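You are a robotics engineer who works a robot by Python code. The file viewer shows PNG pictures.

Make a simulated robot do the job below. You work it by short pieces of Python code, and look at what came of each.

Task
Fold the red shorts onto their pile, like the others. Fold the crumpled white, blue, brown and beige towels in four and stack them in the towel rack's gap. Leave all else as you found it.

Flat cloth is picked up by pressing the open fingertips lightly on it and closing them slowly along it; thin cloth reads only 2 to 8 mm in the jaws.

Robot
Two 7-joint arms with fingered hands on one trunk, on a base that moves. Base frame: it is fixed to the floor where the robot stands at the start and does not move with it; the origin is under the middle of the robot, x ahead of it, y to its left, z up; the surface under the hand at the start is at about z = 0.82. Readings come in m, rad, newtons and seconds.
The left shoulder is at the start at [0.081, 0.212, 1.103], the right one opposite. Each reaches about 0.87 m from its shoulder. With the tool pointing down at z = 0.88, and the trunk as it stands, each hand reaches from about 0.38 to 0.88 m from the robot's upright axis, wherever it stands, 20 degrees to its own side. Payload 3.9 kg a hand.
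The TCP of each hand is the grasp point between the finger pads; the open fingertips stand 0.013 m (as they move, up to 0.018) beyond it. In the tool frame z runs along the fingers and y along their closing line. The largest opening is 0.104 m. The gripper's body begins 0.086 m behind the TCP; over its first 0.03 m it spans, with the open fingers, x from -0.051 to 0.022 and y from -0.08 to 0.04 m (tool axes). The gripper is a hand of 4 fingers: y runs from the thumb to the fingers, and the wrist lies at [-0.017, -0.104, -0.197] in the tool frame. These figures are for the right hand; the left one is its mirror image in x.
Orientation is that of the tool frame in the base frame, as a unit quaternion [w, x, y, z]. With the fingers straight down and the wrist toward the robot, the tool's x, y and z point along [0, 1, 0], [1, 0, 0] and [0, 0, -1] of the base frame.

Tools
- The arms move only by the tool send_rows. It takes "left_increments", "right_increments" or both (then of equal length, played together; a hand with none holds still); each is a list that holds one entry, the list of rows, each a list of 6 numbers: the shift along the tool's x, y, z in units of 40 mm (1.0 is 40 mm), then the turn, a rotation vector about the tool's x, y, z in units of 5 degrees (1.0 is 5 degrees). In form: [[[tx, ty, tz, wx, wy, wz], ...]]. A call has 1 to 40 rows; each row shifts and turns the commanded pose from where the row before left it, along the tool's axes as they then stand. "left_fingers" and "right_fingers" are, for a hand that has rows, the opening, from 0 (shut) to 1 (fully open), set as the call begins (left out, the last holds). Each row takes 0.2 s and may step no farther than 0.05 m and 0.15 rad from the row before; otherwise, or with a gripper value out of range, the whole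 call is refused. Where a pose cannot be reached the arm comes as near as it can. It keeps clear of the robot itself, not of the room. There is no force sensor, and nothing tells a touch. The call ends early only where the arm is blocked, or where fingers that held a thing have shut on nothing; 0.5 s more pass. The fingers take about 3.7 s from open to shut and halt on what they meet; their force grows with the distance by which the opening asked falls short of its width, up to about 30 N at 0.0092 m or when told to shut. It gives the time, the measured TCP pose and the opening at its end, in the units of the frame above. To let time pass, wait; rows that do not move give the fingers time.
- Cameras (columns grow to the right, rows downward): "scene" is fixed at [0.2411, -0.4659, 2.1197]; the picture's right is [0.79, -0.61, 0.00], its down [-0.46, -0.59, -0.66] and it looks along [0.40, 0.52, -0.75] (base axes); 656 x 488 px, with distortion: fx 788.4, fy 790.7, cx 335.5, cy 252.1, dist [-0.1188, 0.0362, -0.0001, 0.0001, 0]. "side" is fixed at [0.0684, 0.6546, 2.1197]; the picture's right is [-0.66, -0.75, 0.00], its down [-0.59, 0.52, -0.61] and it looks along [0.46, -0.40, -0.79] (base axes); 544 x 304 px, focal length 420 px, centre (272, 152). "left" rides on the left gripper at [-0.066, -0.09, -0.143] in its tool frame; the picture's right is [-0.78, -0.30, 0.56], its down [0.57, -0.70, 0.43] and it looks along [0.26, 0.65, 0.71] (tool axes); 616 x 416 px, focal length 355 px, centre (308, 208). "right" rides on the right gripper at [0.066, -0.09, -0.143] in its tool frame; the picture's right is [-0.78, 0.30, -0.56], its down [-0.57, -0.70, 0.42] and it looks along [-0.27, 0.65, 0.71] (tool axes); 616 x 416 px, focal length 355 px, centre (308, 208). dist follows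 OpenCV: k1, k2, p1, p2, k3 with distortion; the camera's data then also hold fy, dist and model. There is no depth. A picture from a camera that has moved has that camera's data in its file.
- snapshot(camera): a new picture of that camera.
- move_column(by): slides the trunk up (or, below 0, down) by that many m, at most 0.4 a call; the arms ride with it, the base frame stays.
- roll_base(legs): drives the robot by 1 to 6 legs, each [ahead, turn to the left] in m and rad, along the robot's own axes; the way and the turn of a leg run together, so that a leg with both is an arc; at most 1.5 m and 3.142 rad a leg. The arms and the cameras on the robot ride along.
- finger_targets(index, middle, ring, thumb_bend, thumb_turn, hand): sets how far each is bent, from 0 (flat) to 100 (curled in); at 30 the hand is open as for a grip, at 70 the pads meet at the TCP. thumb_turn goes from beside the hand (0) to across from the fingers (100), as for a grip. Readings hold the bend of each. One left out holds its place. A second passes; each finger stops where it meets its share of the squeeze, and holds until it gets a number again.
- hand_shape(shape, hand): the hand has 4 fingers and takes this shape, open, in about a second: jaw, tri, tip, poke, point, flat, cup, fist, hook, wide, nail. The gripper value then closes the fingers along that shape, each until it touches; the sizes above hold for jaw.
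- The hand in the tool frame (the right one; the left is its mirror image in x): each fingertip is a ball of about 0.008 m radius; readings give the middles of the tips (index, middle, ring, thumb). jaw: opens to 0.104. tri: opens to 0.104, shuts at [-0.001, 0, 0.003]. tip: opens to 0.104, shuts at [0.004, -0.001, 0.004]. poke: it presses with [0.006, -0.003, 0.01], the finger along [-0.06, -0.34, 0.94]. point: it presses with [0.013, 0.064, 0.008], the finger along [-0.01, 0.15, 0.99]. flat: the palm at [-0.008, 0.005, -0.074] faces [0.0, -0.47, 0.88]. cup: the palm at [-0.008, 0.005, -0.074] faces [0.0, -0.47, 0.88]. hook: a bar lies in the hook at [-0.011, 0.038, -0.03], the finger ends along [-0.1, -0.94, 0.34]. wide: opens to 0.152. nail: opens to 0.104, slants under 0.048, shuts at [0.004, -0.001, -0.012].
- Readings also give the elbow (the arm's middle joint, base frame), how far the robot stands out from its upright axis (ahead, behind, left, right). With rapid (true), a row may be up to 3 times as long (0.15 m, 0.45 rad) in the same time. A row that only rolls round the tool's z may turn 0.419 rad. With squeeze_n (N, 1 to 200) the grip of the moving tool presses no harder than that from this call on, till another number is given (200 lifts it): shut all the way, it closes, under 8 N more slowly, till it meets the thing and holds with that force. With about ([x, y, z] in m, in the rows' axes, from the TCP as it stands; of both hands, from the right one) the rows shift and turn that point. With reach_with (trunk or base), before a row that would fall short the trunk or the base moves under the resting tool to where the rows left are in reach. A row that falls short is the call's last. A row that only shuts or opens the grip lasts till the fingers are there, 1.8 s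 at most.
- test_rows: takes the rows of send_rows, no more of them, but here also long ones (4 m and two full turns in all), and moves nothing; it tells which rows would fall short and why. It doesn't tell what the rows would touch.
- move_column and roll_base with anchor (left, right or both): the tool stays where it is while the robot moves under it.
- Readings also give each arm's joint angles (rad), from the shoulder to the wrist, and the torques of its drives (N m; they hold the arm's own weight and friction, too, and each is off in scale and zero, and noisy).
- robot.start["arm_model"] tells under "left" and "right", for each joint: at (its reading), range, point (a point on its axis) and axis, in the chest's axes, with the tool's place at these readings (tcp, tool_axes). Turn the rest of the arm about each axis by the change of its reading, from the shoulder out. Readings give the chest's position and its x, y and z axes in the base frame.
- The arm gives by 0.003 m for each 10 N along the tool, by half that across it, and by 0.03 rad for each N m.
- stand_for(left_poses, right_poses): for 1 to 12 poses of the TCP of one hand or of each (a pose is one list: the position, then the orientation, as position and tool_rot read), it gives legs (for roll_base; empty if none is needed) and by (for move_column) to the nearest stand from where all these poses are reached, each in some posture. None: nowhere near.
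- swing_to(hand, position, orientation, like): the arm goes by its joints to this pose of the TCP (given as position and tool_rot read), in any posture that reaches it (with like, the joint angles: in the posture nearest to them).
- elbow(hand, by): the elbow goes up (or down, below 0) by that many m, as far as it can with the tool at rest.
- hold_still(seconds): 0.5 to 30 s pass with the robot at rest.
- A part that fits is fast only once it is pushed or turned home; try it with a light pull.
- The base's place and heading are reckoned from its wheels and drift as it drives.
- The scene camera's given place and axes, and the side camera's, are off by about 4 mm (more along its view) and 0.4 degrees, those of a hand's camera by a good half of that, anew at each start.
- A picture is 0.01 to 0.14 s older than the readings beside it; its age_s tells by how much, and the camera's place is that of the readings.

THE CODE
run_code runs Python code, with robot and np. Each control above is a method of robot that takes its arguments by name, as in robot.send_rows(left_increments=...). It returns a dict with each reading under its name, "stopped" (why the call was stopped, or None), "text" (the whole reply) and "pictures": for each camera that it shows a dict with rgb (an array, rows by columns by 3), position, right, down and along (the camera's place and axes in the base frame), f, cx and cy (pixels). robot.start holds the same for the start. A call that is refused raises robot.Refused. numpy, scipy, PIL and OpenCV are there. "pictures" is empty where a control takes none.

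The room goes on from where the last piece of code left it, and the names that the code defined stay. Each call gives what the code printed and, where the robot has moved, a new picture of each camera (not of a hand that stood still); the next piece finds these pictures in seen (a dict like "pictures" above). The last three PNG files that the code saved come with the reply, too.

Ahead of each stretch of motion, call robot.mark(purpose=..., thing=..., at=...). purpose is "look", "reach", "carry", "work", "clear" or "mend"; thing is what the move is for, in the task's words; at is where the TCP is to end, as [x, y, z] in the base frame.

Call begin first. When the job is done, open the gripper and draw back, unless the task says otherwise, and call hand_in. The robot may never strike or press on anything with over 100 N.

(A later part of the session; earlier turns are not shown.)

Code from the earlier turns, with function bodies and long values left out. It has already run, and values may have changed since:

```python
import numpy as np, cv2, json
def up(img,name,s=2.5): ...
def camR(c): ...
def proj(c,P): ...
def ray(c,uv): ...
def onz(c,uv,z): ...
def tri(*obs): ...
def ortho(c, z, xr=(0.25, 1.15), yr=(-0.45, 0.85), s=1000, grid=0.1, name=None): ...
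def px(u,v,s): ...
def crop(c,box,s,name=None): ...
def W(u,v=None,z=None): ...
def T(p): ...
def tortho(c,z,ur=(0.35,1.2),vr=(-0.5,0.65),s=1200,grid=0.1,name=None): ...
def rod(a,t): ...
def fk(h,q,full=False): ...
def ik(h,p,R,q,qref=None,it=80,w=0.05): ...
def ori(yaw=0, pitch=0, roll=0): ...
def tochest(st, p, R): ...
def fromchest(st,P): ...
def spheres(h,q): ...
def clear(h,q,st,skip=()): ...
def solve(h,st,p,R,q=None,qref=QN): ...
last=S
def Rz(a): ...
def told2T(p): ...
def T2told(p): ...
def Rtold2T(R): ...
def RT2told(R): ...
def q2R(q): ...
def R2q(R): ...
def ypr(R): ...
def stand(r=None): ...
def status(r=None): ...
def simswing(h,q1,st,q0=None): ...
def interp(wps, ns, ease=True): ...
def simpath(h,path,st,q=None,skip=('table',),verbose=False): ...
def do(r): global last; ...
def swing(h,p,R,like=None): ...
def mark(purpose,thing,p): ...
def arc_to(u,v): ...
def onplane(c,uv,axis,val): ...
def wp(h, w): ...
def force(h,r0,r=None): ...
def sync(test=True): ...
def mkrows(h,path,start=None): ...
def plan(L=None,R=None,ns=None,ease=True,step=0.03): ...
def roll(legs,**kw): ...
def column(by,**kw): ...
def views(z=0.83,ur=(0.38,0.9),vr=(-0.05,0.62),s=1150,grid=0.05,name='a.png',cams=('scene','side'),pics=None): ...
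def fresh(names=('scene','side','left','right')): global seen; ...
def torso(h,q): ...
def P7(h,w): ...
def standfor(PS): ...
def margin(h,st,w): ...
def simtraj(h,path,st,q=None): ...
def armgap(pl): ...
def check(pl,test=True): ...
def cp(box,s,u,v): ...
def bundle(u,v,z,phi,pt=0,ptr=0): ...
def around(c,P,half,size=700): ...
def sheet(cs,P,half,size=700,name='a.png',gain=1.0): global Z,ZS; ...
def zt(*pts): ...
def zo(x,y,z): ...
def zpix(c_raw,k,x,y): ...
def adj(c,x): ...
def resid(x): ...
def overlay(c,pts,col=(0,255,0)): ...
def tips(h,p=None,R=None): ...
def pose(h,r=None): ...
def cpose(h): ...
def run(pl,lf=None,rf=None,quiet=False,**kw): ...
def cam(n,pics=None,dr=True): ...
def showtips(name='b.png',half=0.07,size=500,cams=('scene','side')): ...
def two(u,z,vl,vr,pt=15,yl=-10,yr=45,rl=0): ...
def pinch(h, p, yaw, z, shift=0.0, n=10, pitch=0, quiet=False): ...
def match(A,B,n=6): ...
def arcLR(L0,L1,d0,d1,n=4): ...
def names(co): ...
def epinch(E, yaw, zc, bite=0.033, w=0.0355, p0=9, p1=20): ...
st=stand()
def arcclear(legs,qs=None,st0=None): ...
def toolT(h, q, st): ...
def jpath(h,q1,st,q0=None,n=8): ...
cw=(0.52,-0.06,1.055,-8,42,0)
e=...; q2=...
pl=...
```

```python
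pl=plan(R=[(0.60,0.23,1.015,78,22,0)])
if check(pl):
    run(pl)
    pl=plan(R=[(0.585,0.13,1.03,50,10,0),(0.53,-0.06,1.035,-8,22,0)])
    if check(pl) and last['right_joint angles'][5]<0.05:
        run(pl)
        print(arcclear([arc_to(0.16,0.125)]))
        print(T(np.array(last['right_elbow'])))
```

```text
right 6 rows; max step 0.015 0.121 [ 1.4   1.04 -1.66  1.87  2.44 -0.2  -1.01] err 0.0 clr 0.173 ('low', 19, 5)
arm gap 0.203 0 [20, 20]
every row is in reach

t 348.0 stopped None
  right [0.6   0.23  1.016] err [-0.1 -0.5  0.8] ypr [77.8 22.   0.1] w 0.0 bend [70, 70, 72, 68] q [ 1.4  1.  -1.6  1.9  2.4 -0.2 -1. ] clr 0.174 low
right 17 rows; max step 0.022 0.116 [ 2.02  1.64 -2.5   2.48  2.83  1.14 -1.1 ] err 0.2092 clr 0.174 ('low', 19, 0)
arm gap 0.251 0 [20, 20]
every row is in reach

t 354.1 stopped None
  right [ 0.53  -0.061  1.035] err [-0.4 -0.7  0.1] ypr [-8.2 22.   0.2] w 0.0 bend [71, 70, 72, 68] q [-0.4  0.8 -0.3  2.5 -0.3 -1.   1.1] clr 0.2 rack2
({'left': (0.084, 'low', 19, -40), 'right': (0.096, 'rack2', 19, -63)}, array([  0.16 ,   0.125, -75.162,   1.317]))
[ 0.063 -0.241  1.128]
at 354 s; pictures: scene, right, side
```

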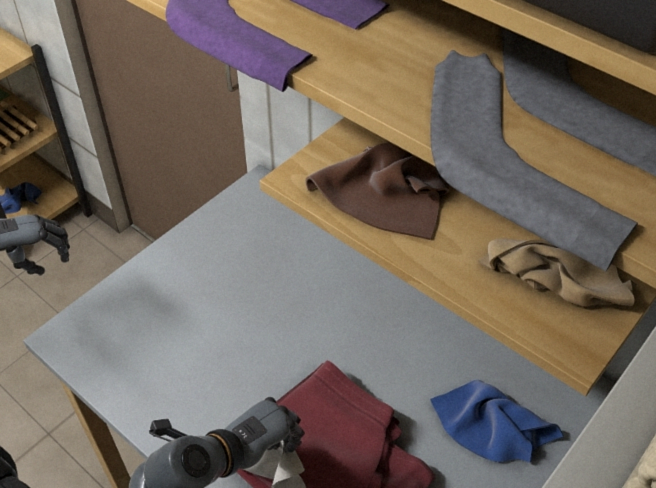

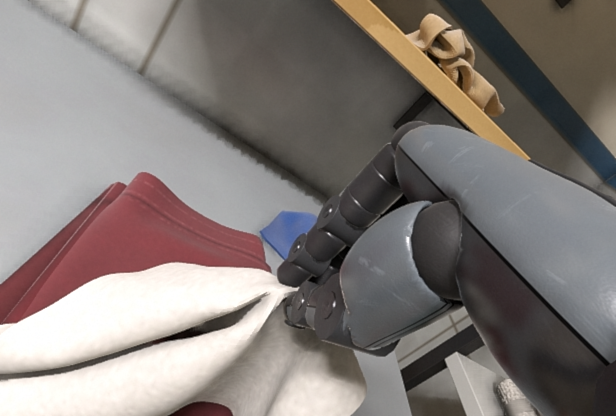

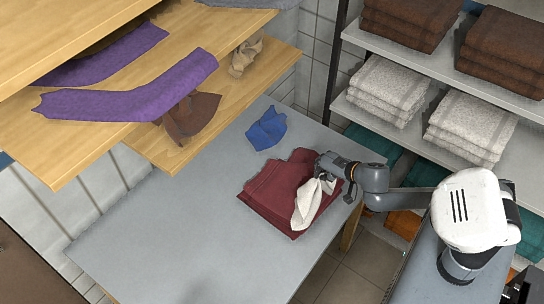

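```python
fresh(['right','scene','side','left'])
cs=[cam(n) for n in ['scene','side','left','right']]
sheet(cs,np.array([0.53,-0.04,0.96]),0.14,size=700)
```

```text
at 356 s; pictures: a.png
```

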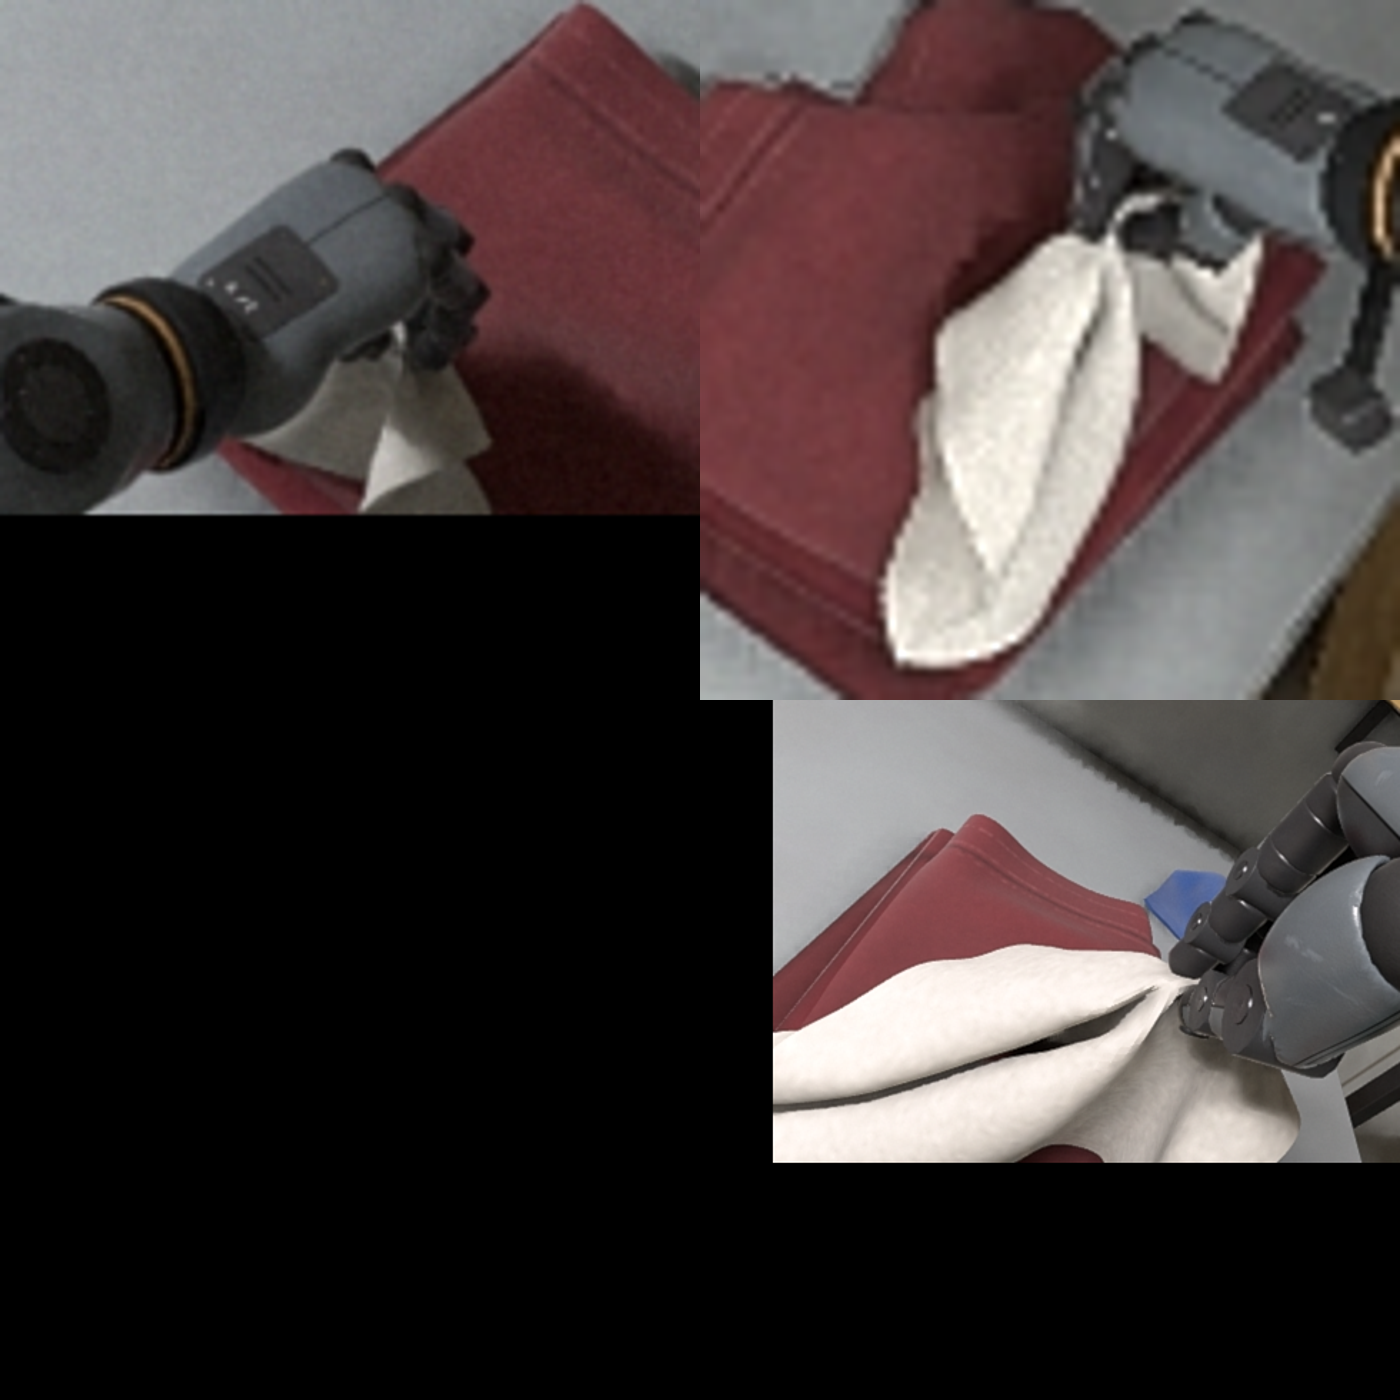

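```python
pl=plan(R=[(0.55,-0.04,1.11,-3,20,0),(0.60,0.12,1.125,10,16,0),(0.62,0.24,1.12,18,15,0)],L=[(0.53,0.52,1.005,-28,15,0),(0.56,0.51,0.995,-45,12,0),(0.58,0.50,0.99,-58,12,0)],step=0.028)
if check(pl):
    mark('mend','white towel',(0.62,0.24,1.12))
    run(pl)
    do(robot.hold_still(seconds=1.0))
    fresh(['right','scene','side','left'])
    cs=[cam(n) for n in ['scene','side','left','right']]
    sheet(cs,np.array([0.62,0.24,1.0]),0.15,size=700)
```

```text
left 15 rows; max step 0.006 0.055 [ 1.08  1.53 -1.75  1.68 -0.14  0.54  1.28] err 0.0001 clr 0.3 ('sock', 15, 14)
right 15 rows; max step 0.034 0.035 [ 0.59  0.39 -0.78  2.08  0.08 -1.49  0.83] err 0.0509 clr 0.16 ('low', 19, 14)
arm gap 0.226 14 [20, 20]
right hand would fall short: row 2 (row 2: joint 4 at its end (1 is at the shoulder); short by 0.031 m and 0.035 rad; another posture of the arm reaches the last pose; with reach_with the robot looks for a place from which the rows are in reach)
at 356 s; pictures: scene, side
```

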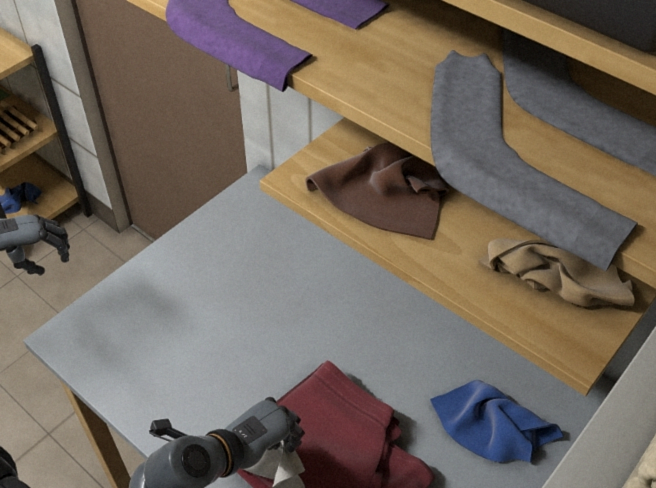

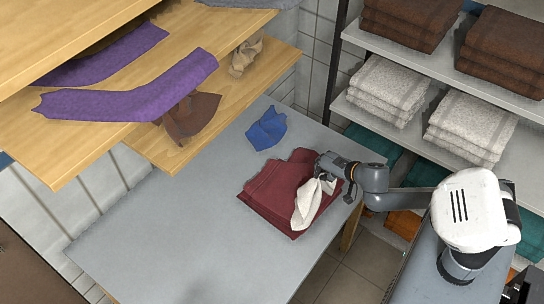

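```python
pl=plan(R=[(0.585,-0.03,1.11,-3,18,0),(0.61,0.12,1.125,10,16,0),(0.62,0.24,1.12,18,15,0)],L=[(0.53,0.52,1.005,-28,15,0),(0.56,0.51,0.995,-45,12,0),(0.58,0.50,0.99,-58,12,0)],step=0.028)
if check(pl):
    mark('mend','white towel',(0.62,0.24,1.12))
    run(pl)
    do(robot.hold_still(seconds=1.0))
    fresh(['right','scene','side','left'])
    cs=[cam(n) for n in ['scene','side','left','right']]
    sheet(cs,np.array([0.62,0.24,1.0]),0.15,size=700)
```

```text
left 15 rows; max step 0.006 0.056 [ 1.1   1.53 -1.77  1.68 -0.12  0.54  1.27] err 0.0002 clr 0.3 ('sock', 15, 14)
right 15 rows; max step 0.030 0.042 [ 0.67  0.51 -0.85  2.1   0.16 -1.46  0.95] err 0.0006 clr 0.16 ('low', 19, 14)
arm gap 0.226 14 [20, 20]
every row is in reach

t 359.2 stopped None
  left [0.579 0.5   0.99 ] err [-0.8  0.3 -0.2] ypr [-57.9  11.9   0.3] w 0.0343 bend [57, 57, 56, 57] q [ 1.1  1.5 -1.8  1.7 -0.1  0.6  1.2] clr 0.297 sock
  right [0.62 0.24 1.12] err [0.2 0.  0. ] ypr [17.9 15.2 -0.1] w 0.0 bend [71, 70, 72, 68] q [ 0.7  0.5 -0.8  2.1  0.1 -1.5  0.9] clr 0.161 low
at 361 s; pictures: scene, right, left, side, a.png
```

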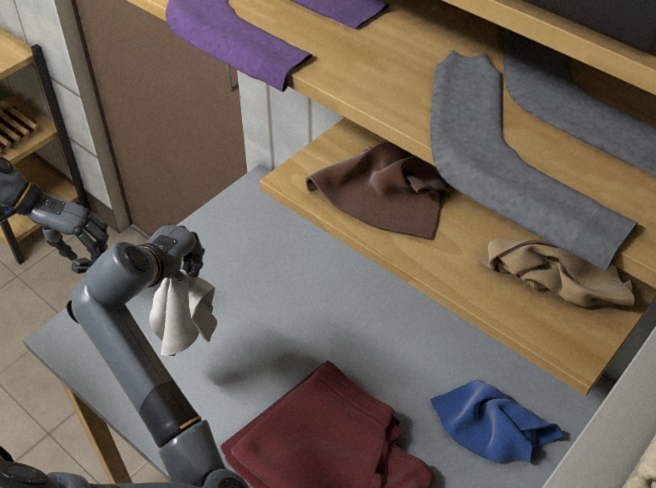

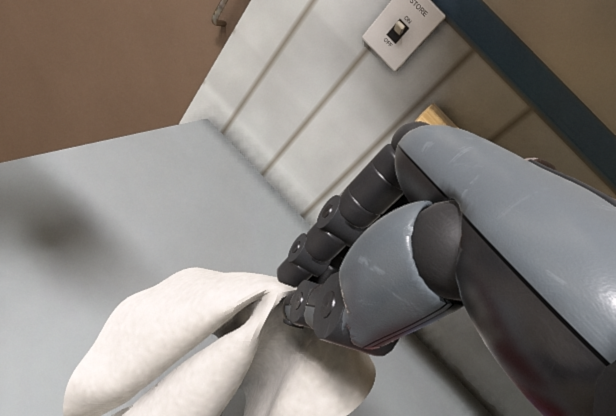

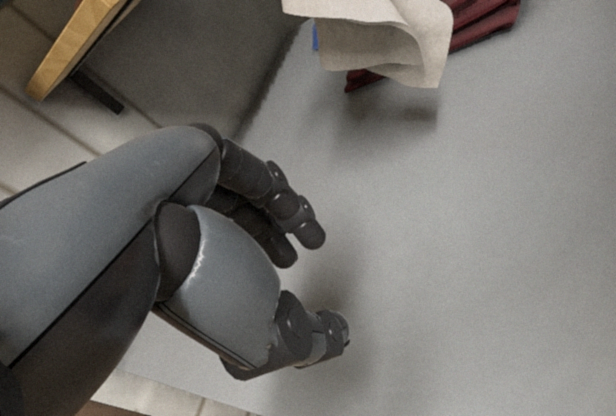

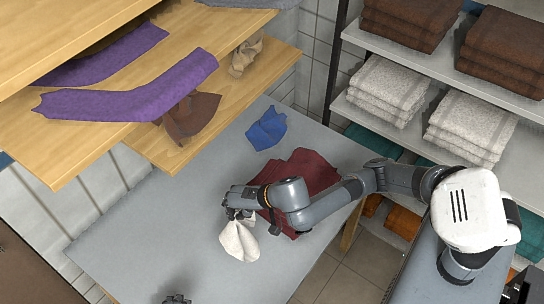

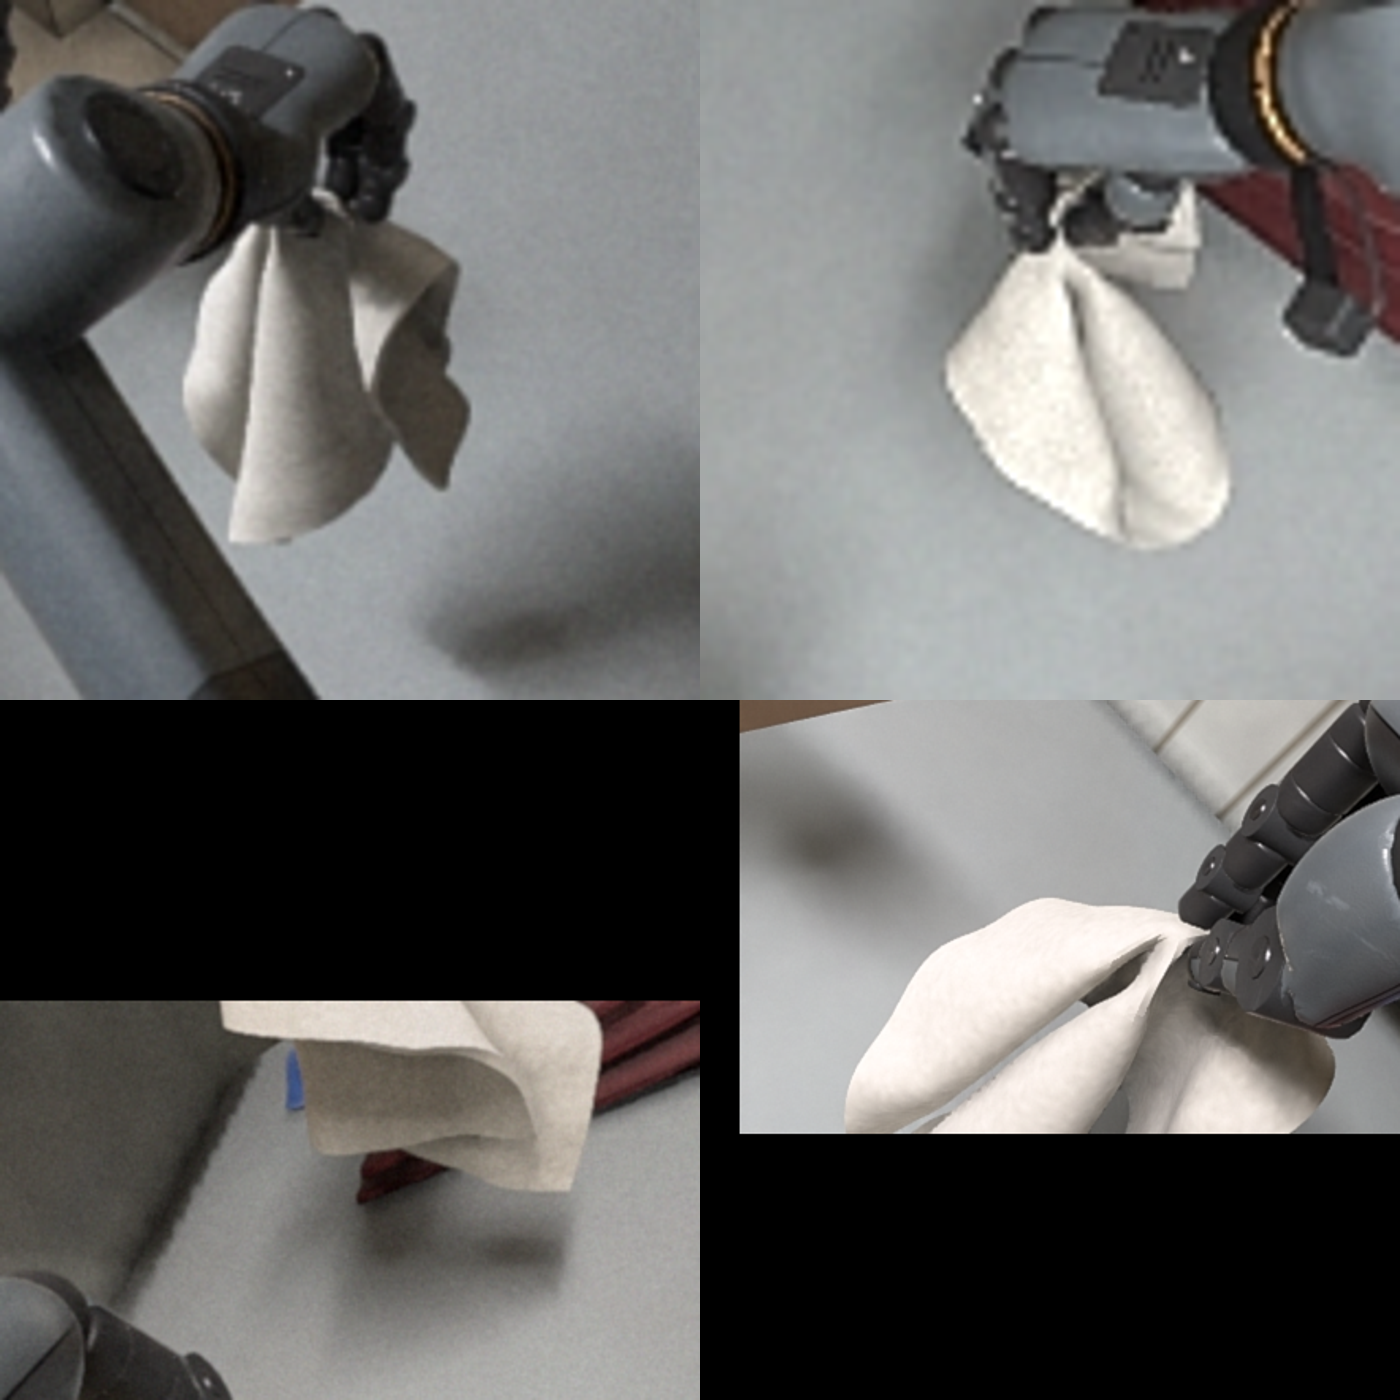

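```python
print('A',zt((232,542),(572,1190)))
print('B',zt((445,487),(315,1152)))
print('C',zt((187,400),(948,372),(222,1028)), zt((948,372),(222,1028)))
print('D',zt((283,542),(315,1152)))
def epi(px,zs):
    return [zo(px[0],px[1],z).round(3).tolist() for z in zs]
for px in [(232,542),(283,542),(445,487),(572,1190),(315,1152),(222,1028),(1125,545),(948,372),(1190,287),(1200,245)]:
    print(px,epi(px,[0.90,0.93,0.96,0.99,1.02]))
```

```text
A (array([0.556, 0.266, 0.909]), array([0.004, 0.004]))
B (array([0.652, 0.212, 0.944]), array([0.03, 0.03]))
C (array([0.606, 0.285, 1.033]), array([0.06 , 0.031, 0.031])) (array([0.634, 0.288, 1.048]), array([0.001, 0.001]))
D (array([0.604, 0.252, 0.955]), array([0.053, 0.053]))
(232, 542) [[0.556, 0.271, 0.9], [0.545, 0.252, 0.93], [0.535, 0.233, 0.96], [0.525, 0.214, 0.99], [0.514, 0.195, 1.02]]
(283, 542) [[0.571, 0.254, 0.9], [0.56, 0.235, 0.93], [0.549, 0.216, 0.96], [0.539, 0.198, 0.99], [0.528, 0.179, 1.02]]
(445, 487) [[0.639, 0.22, 0.9], [0.627, 0.203, 0.93], [0.614, 0.185, 0.96], [0.602, 0.167, 0.99], [0.59, 0.149, 1.02]]
(572, 1190) [[0.565, 0.251, 0.9], [0.55, 0.296, 0.93], [0.535, 0.34, 0.96], [0.52, 0.385, 0.99], [0.505, 0.43, 1.02]]
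(315, 1152) [[0.763, 0.086, 0.9], [0.719, 0.154, 0.93], [0.676, 0.223, 0.96], [0.633, 0.291, 0.99], [0.59, 0.359, 1.02]]
(222, 1028) [[1.054, -0.373, 0.9], [0.969, -0.239, 0.93], [0.884, -0.105, 0.96], [0.8, 0.028, 0.99], [0.715, 0.162, 1.02]]
(1125, 545) [[0.574, 0.259, 0.9], [0.565, 0.268, 0.93], [0.556, 0.277, 0.96], [0.547, 0.286, 0.99], [0.538, 0.295, 1.02]]
(948, 372) [[0.693, 0.242, 0.9], [0.681, 0.251, 0.93], [0.669, 0.26, 0.96], [0.657, 0.27, 0.99], [0.644, 0.279, 1.02]]
(1190, 287) [[0.63, 0.141, 0.9], [0.619, 0.153, 0.93], [0.609, 0.164, 0.96], [0.598, 0.176, 0.99], [0.588, 0.188, 1.02]]
(1200, 245) [[0.639, 0.12, 0.9], [0.629, 0.133, 0.93], [0.618, 0.145, 0.96], [0.607, 0.158, 0.99], [0.596, 0.17, 1.02]]
at 361 s; pictures: none, as the robot has not moved
```

```python
pl=plan(R=[(0.61,0.335,1.09,25,15,0),(0.612,0.335,1.03,25,12,0),(0.635,0.275,0.96,22,8,0),(0.665,0.19,0.89,18,5,0),(0.675,0.165,0.865,18,5,0)],L=[(0.57,0.53,0.99,-58,12,0),(0.56,0.545,0.985,-58,12,0),(0.555,0.54,0.975,-58,12,0),(0.55,0.52,0.96,-58,12,0),(0.55,0.51,0.95,-58,12,0)],step=0.025)
if check(pl):
    run(pl)
    fresh(['right','scene','side','left'])
    cs=[cam(n) for n in ['scene','side','left','right']]
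    views(0.828,(0.48,0.78),(0.08,0.46),1600,0.02,cams=['scene','side','left','right'])
```

```text
left 19 rows; max step 0.008 0.000 [ 1.    1.54 -1.79  1.72  0.01  0.5   1.06] err 0.0001 clr 0.301 ('sock', 15, 0)
right 19 rows; max step 0.027 0.033 [ 0.52  0.55 -1.    1.53  0.16 -0.86  0.94] err 0.0 clr 0.159 ('low', 19, 10)
arm gap 0.149 7 [20, 20]
every row is in reach

t 368.3 stopped None
  left [0.549 0.509 0.95 ] err [-0.7 -0.7  0.2] ypr [-58.   11.8   0.2] w 0.0343 bend [57, 57, 56, 57] q [ 1.   1.5 -1.8  1.7 -0.   0.5  1.1] clr 0.34 low
  right [0.676 0.165 0.865] err [ 0.7 -0.2 -0.4] ypr [18.  5. -0.] w 0.0 bend [71, 70, 72, 68] q [ 0.5  0.5 -1.   1.5  0.2 -0.9  0.9] clr 0.191 low
at 368 s; pictures: scene, right, left, side, a.png
```

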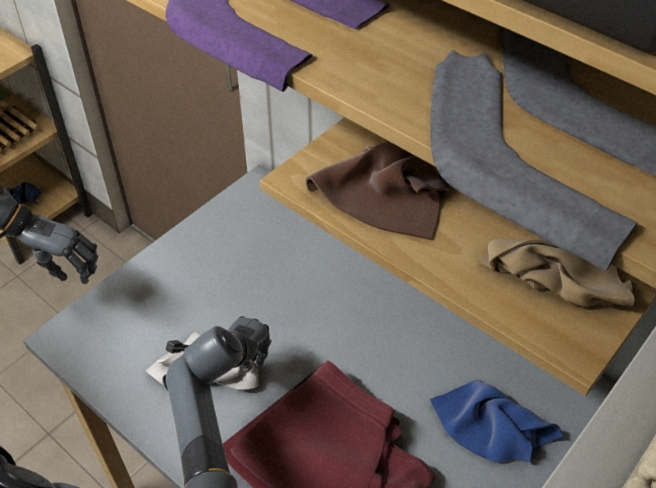

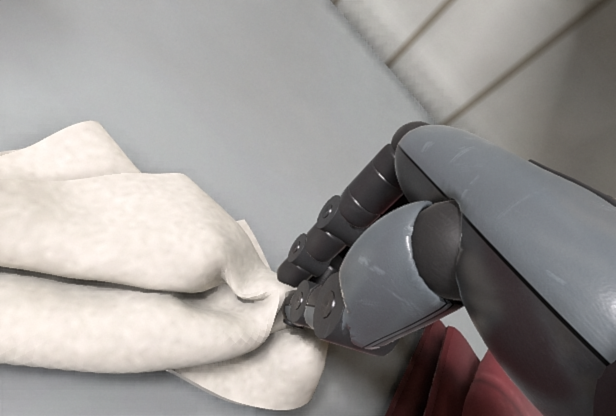

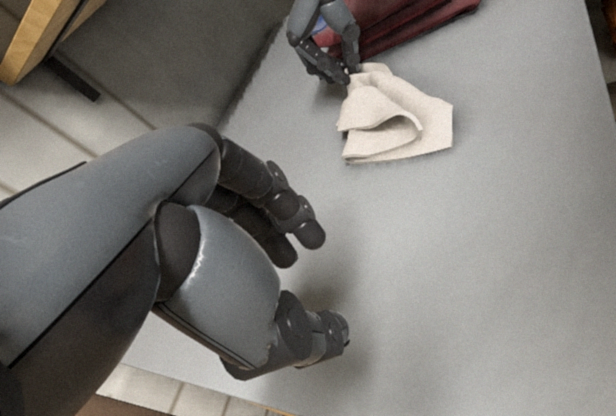

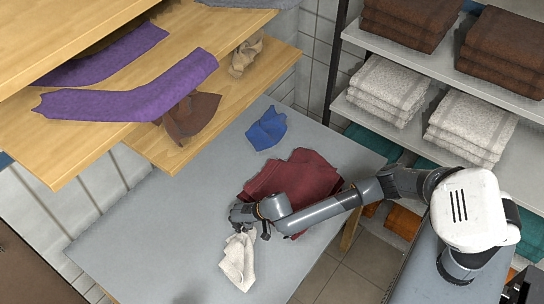

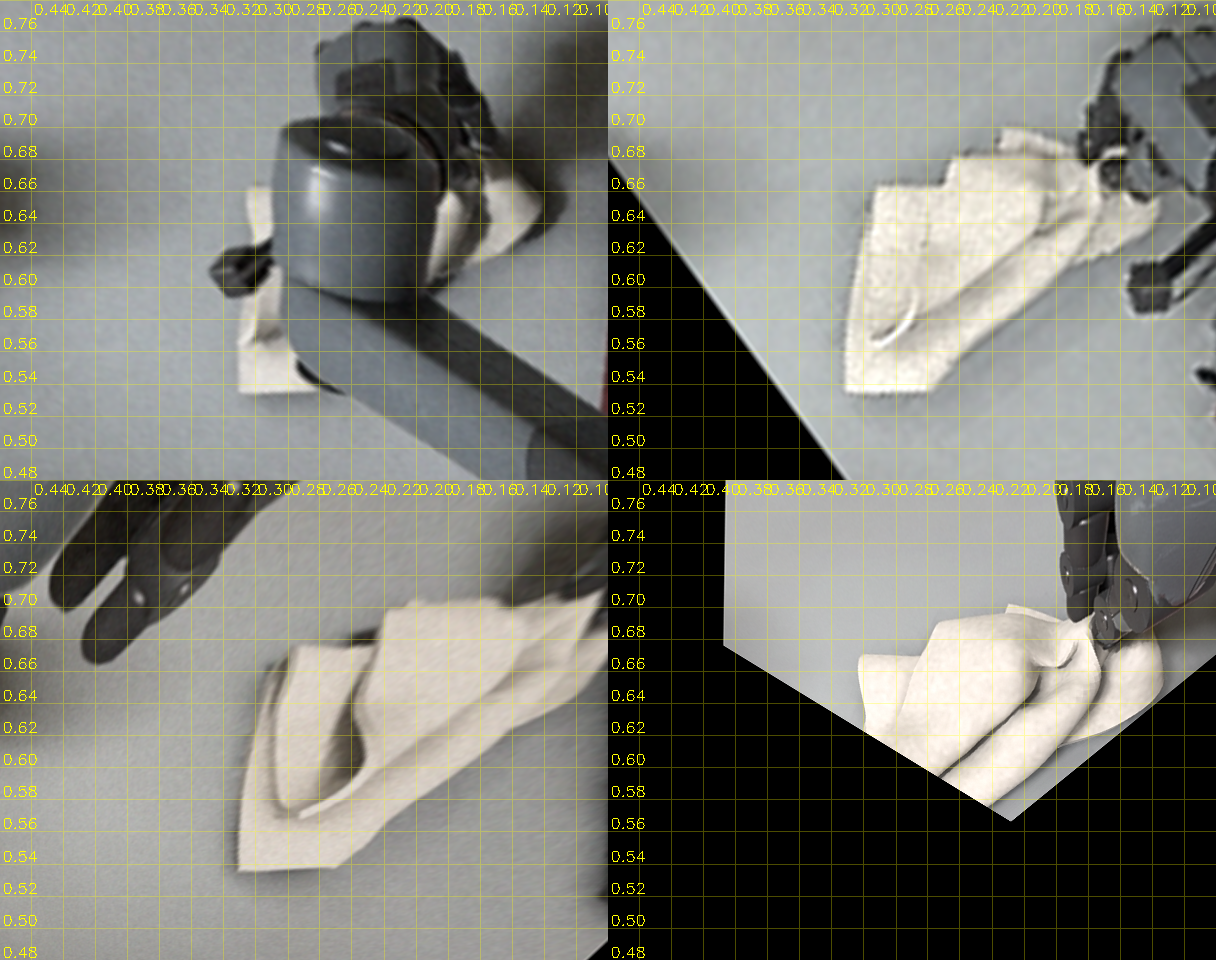

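```python
pl=plan(L=[(0.555,0.375,0.895,-62,10,0)])
if check(pl):
    mark('mend','white towel',(0.555,0.33,0.84))
    run(pl)
    fresh(['right','scene','side','left'])
    cs=[cam(n) for n in ['scene','side','left','right']]
    sheet([cs[2],cs[1]],np.array([0.60,0.27,0.84]),0.09,size=750)
```

```text
left 5 rows; max step 0.038 0.020 [ 1.01  1.24 -1.81  1.74 -0.04  0.21  1.13] err 0.0 clr 0.282 ('low', 19, 4)
arm gap 0.109 4 [20, 21]
every row is in reach

t 369.7 stopped None
  left [0.554 0.375 0.894] err [-0.5 -0.3 -0.6] ypr [-61.7   9.6   0.1] w 0.0343 bend [57, 57, 56, 57] q [ 1.   1.2 -1.8  1.7 -0.1  0.2  1.2] clr 0.278 low
at 370 s; pictures: scene, left, side, a.png
```

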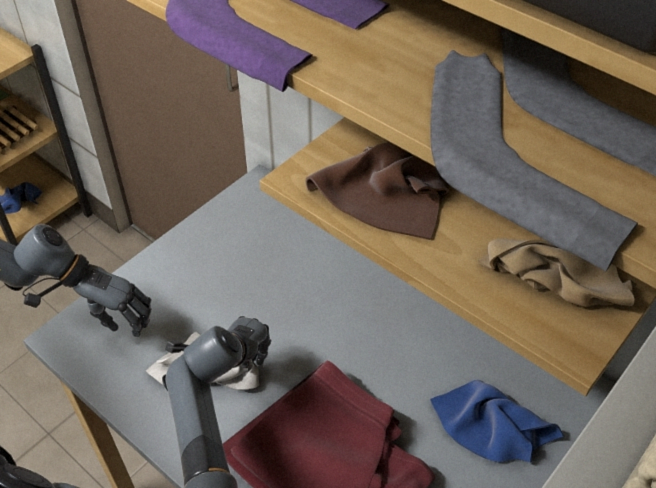

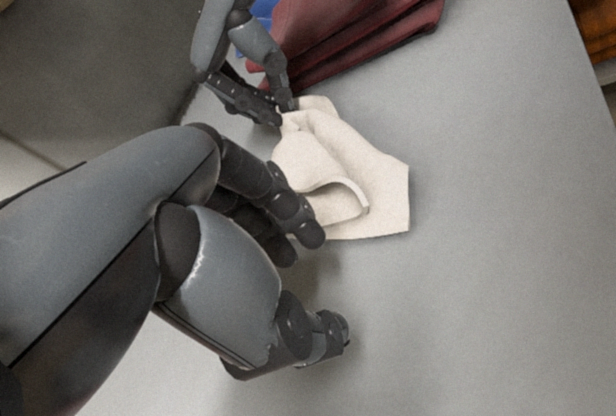

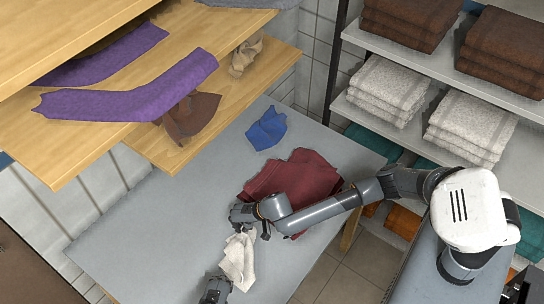

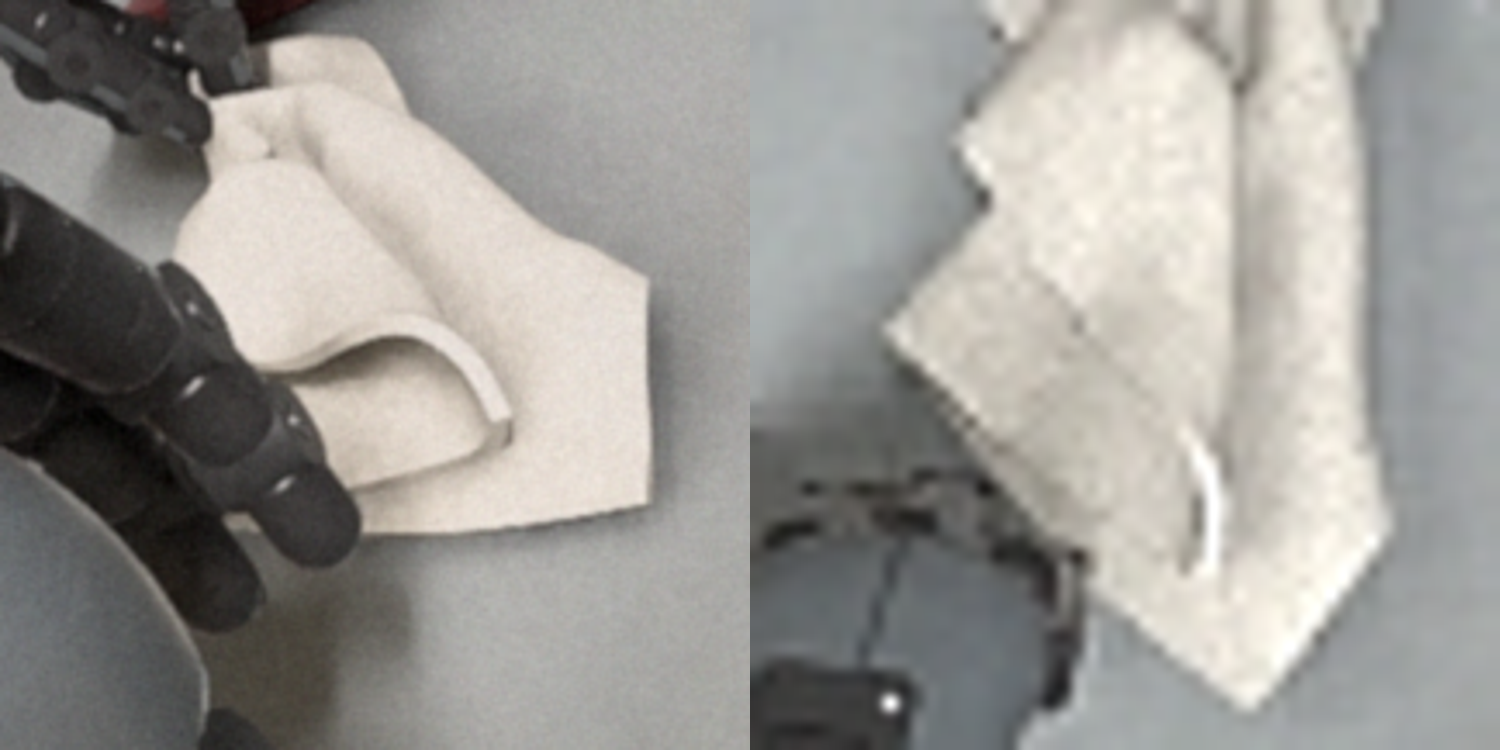

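```python
print('B',zt((510,425),(1207,575)))
print('A',zt((650,503),(1250,712)))
match([(503,410),(470,360),(425,322),(370,328),(310,362)],[(1212,570),(1214,490),(1185,430),(1120,370),(1030,262)],2)
print('lower edge');match([(500,440),(440,470),(360,490)],[(1185,570),(1100,520),(1000,430)],2)
```

```text
B (array([0.559, 0.296, 0.844]), array([0., 0.]))
A (array([0.535, 0.312, 0.829]), array([0., 0.]))
[503. 410.] [1212.  560.] (array([0.56 , 0.293, 0.846]), array([0., 0.]))
[470. 360.] [1212.  570.] (array([0.551, 0.302, 0.872]), array([0., 0.]))
[470. 360.] [1212.  570.] (array([0.551, 0.302, 0.872]), array([0., 0.]))
[425. 322.] [1209.  480.] (array([0.566, 0.285, 0.869]), array([0., 0.]))
[425. 322.] [1209.  480.] (array([0.566, 0.285, 0.869]), array([0., 0.]))
[370. 328.] [1169.  415.] (array([0.584, 0.277, 0.864]), array([0., 0.]))
[370. 328.] [1169.  415.] (array([0.584, 0.277, 0.864]), array([0., 0.]))
[310. 362.] [1105.  352.] (array([0.609, 0.272, 0.855]), array([0., 0.]))
lower edge
[500. 440.] [1185.  570.] (array([0.564, 0.297, 0.84 ]), array([0.001, 0.001]))
[440. 470.] [1135.  541.] (array([0.58 , 0.298, 0.837]), array([0., 0.]))
[440. 470.] [1135.  541.] (array([0.58 , 0.298, 0.837]), array([0., 0.]))
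[360. 490.] [1058.  482.] (array([0.603, 0.297, 0.835]), array([0., 0.]))
at 370 s; pictures: none, as the robot has not moved
```

```python
pl=plan(L=[(0.568,0.32,0.905,-105,0,0),(0.574,0.281,0.89,-138,-6,0),(0.574,0.278,0.853,-138,-6,0)])
if check(pl):
    mark('mend','white towel',(0.574,0.278,0.853))
    run(pl,lf=0.3)
    fresh(['right','side','left'])
    sheet([cam('left'),cam('side')],np.array([0.575,0.28,0.85]),0.06,size=600)
```

```text
left 18 rows; max step 0.019 0.111 [ 1.38  0.45 -2.18  0.94 -0.42  1.05  0.85] err 0.0001 clr 0.139 ('low', 15, 15)
arm gap 0.005 14 [19, 21]
every row is in reach

t 373.8 stopped None
  left [0.574 0.278 0.852] err [ 0.2 -0.1 -1.5] ypr [-137.6   -6.     0. ] w 0.032 bend [58, 58, 58, 57] q [ 1.4  0.4 -2.2  0.9 -0.4  1.1  0.8] clr 0.142 low
at 374 s; pictures: scene, left, side, a.png
```

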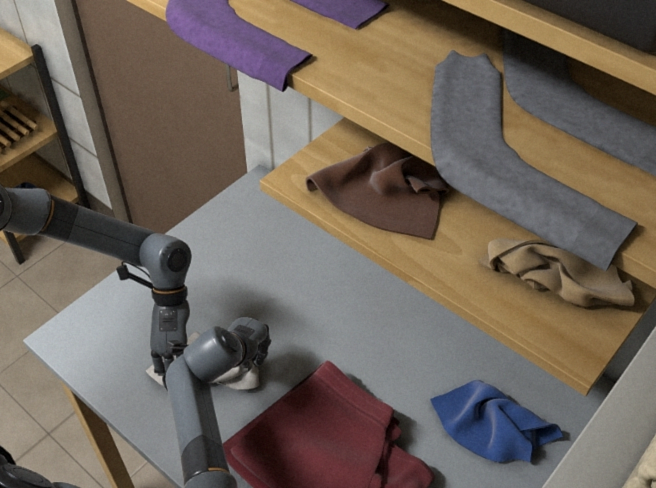

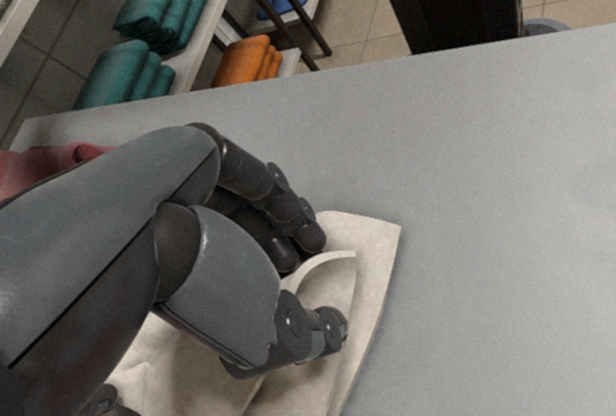

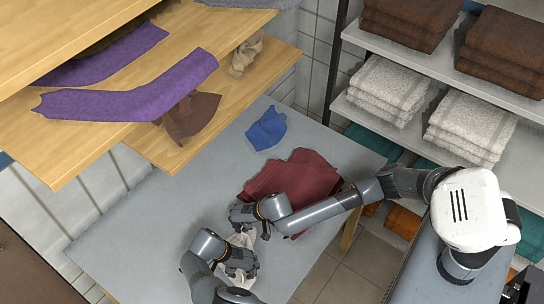

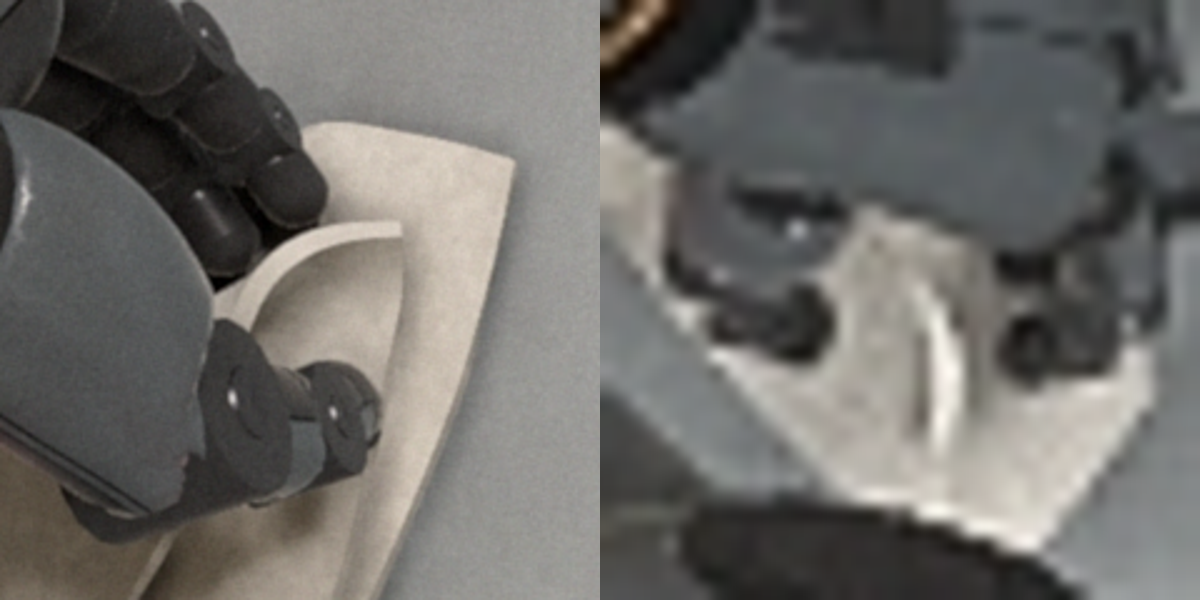

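```python
_check0=check
def check(pl,test=True):
    import io,contextlib,re
    buf=io.StringIO()
    with contextlib.redirect_stdout(buf): ok=_check0(pl,test)
    s=buf.getvalue(); print(s.strip())
    m=re.search(r'arm gap (-?[\d.]+) (\d+)',s)
    if m and float(m.group(1))<0.025 and int(m.group(2))>1: print('ARMS TOO CLOSE'); return False
    return ok
run(plan(L=[(0.571,0.2755,0.851,-138,-6,0),(0.571,0.275,0.851,-138,-6,0)],ns=[5,1],ease=False),lf=0)
pl=plan(L=[(0.585,0.30,0.88,-130,-6,0),(0.635,0.335,0.90,-112,-5,0),(0.685,0.345,0.90,-95,-5,0)],step=0.02)
if check(pl):
    run(pl)
    fresh(['right','scene','side','left'])
    cs=[cam(n) for n in ['scene','side','left','right']]
    sheet(cs,np.array([0.63,0.27,0.85]),0.14,size=650)
```

```text
t 376.8 stopped None
  left [0.572 0.275 0.85 ] err [ 0.8  0.3 -0.9] ypr [-137.4   -6.1   -0. ] w 0.0 bend [71, 70, 72, 70] q [ 1.4  0.4 -2.2  0.9 -0.4  1.1  0.8] clr 0.144 low
left 11 rows; max step 0.018 0.090 [ 1.34  0.55 -2.15  0.7  -0.17  0.99  1.22] err 0.0 clr 0.146 ('low', 15, 1)
arm gap 0.018 0 [18, 21]
every row is in reach
t 380.2 stopped None
  left [0.686 0.346 0.899] err [ 0.6  1.2 -1.4] ypr [-94.7  -5.    0.1] w 0.0 bend [71, 69, 74, 70] q [ 1.3  0.5 -2.1  0.6 -0.2  1.   1.2] clr 0.151 low
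at 380 s; pictures: scene, left, side, a.png
```

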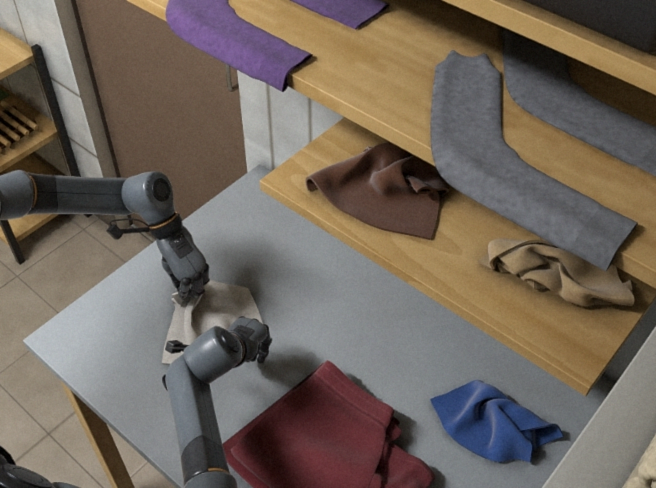

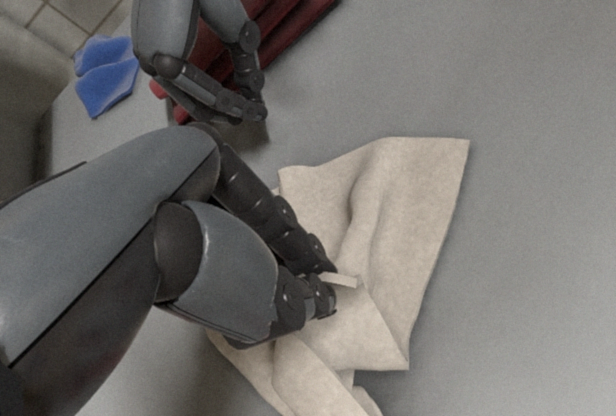

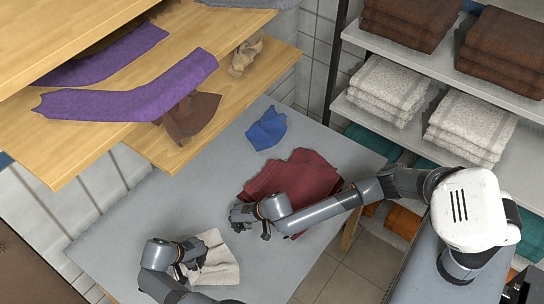

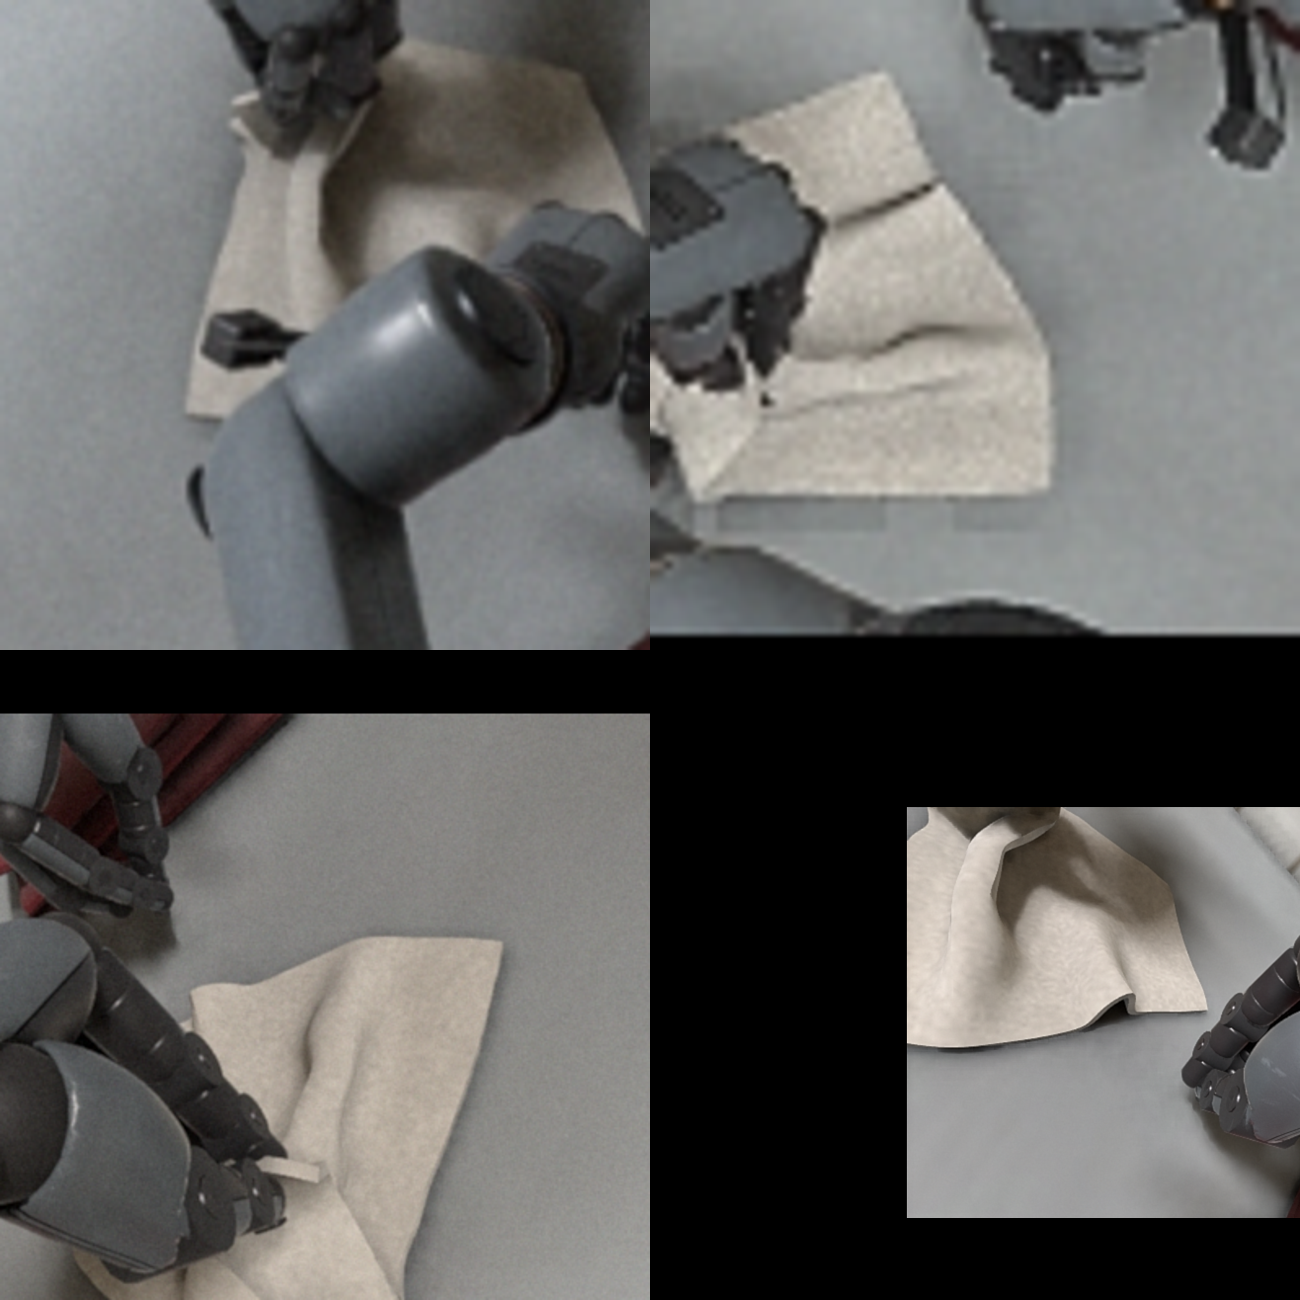

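```python
views(0.827,(0.52,0.86),(0.16,0.50),1750,0.02,cams=['scene','side','left','right'])
```

```text
at 380 s; pictures: a.png
```

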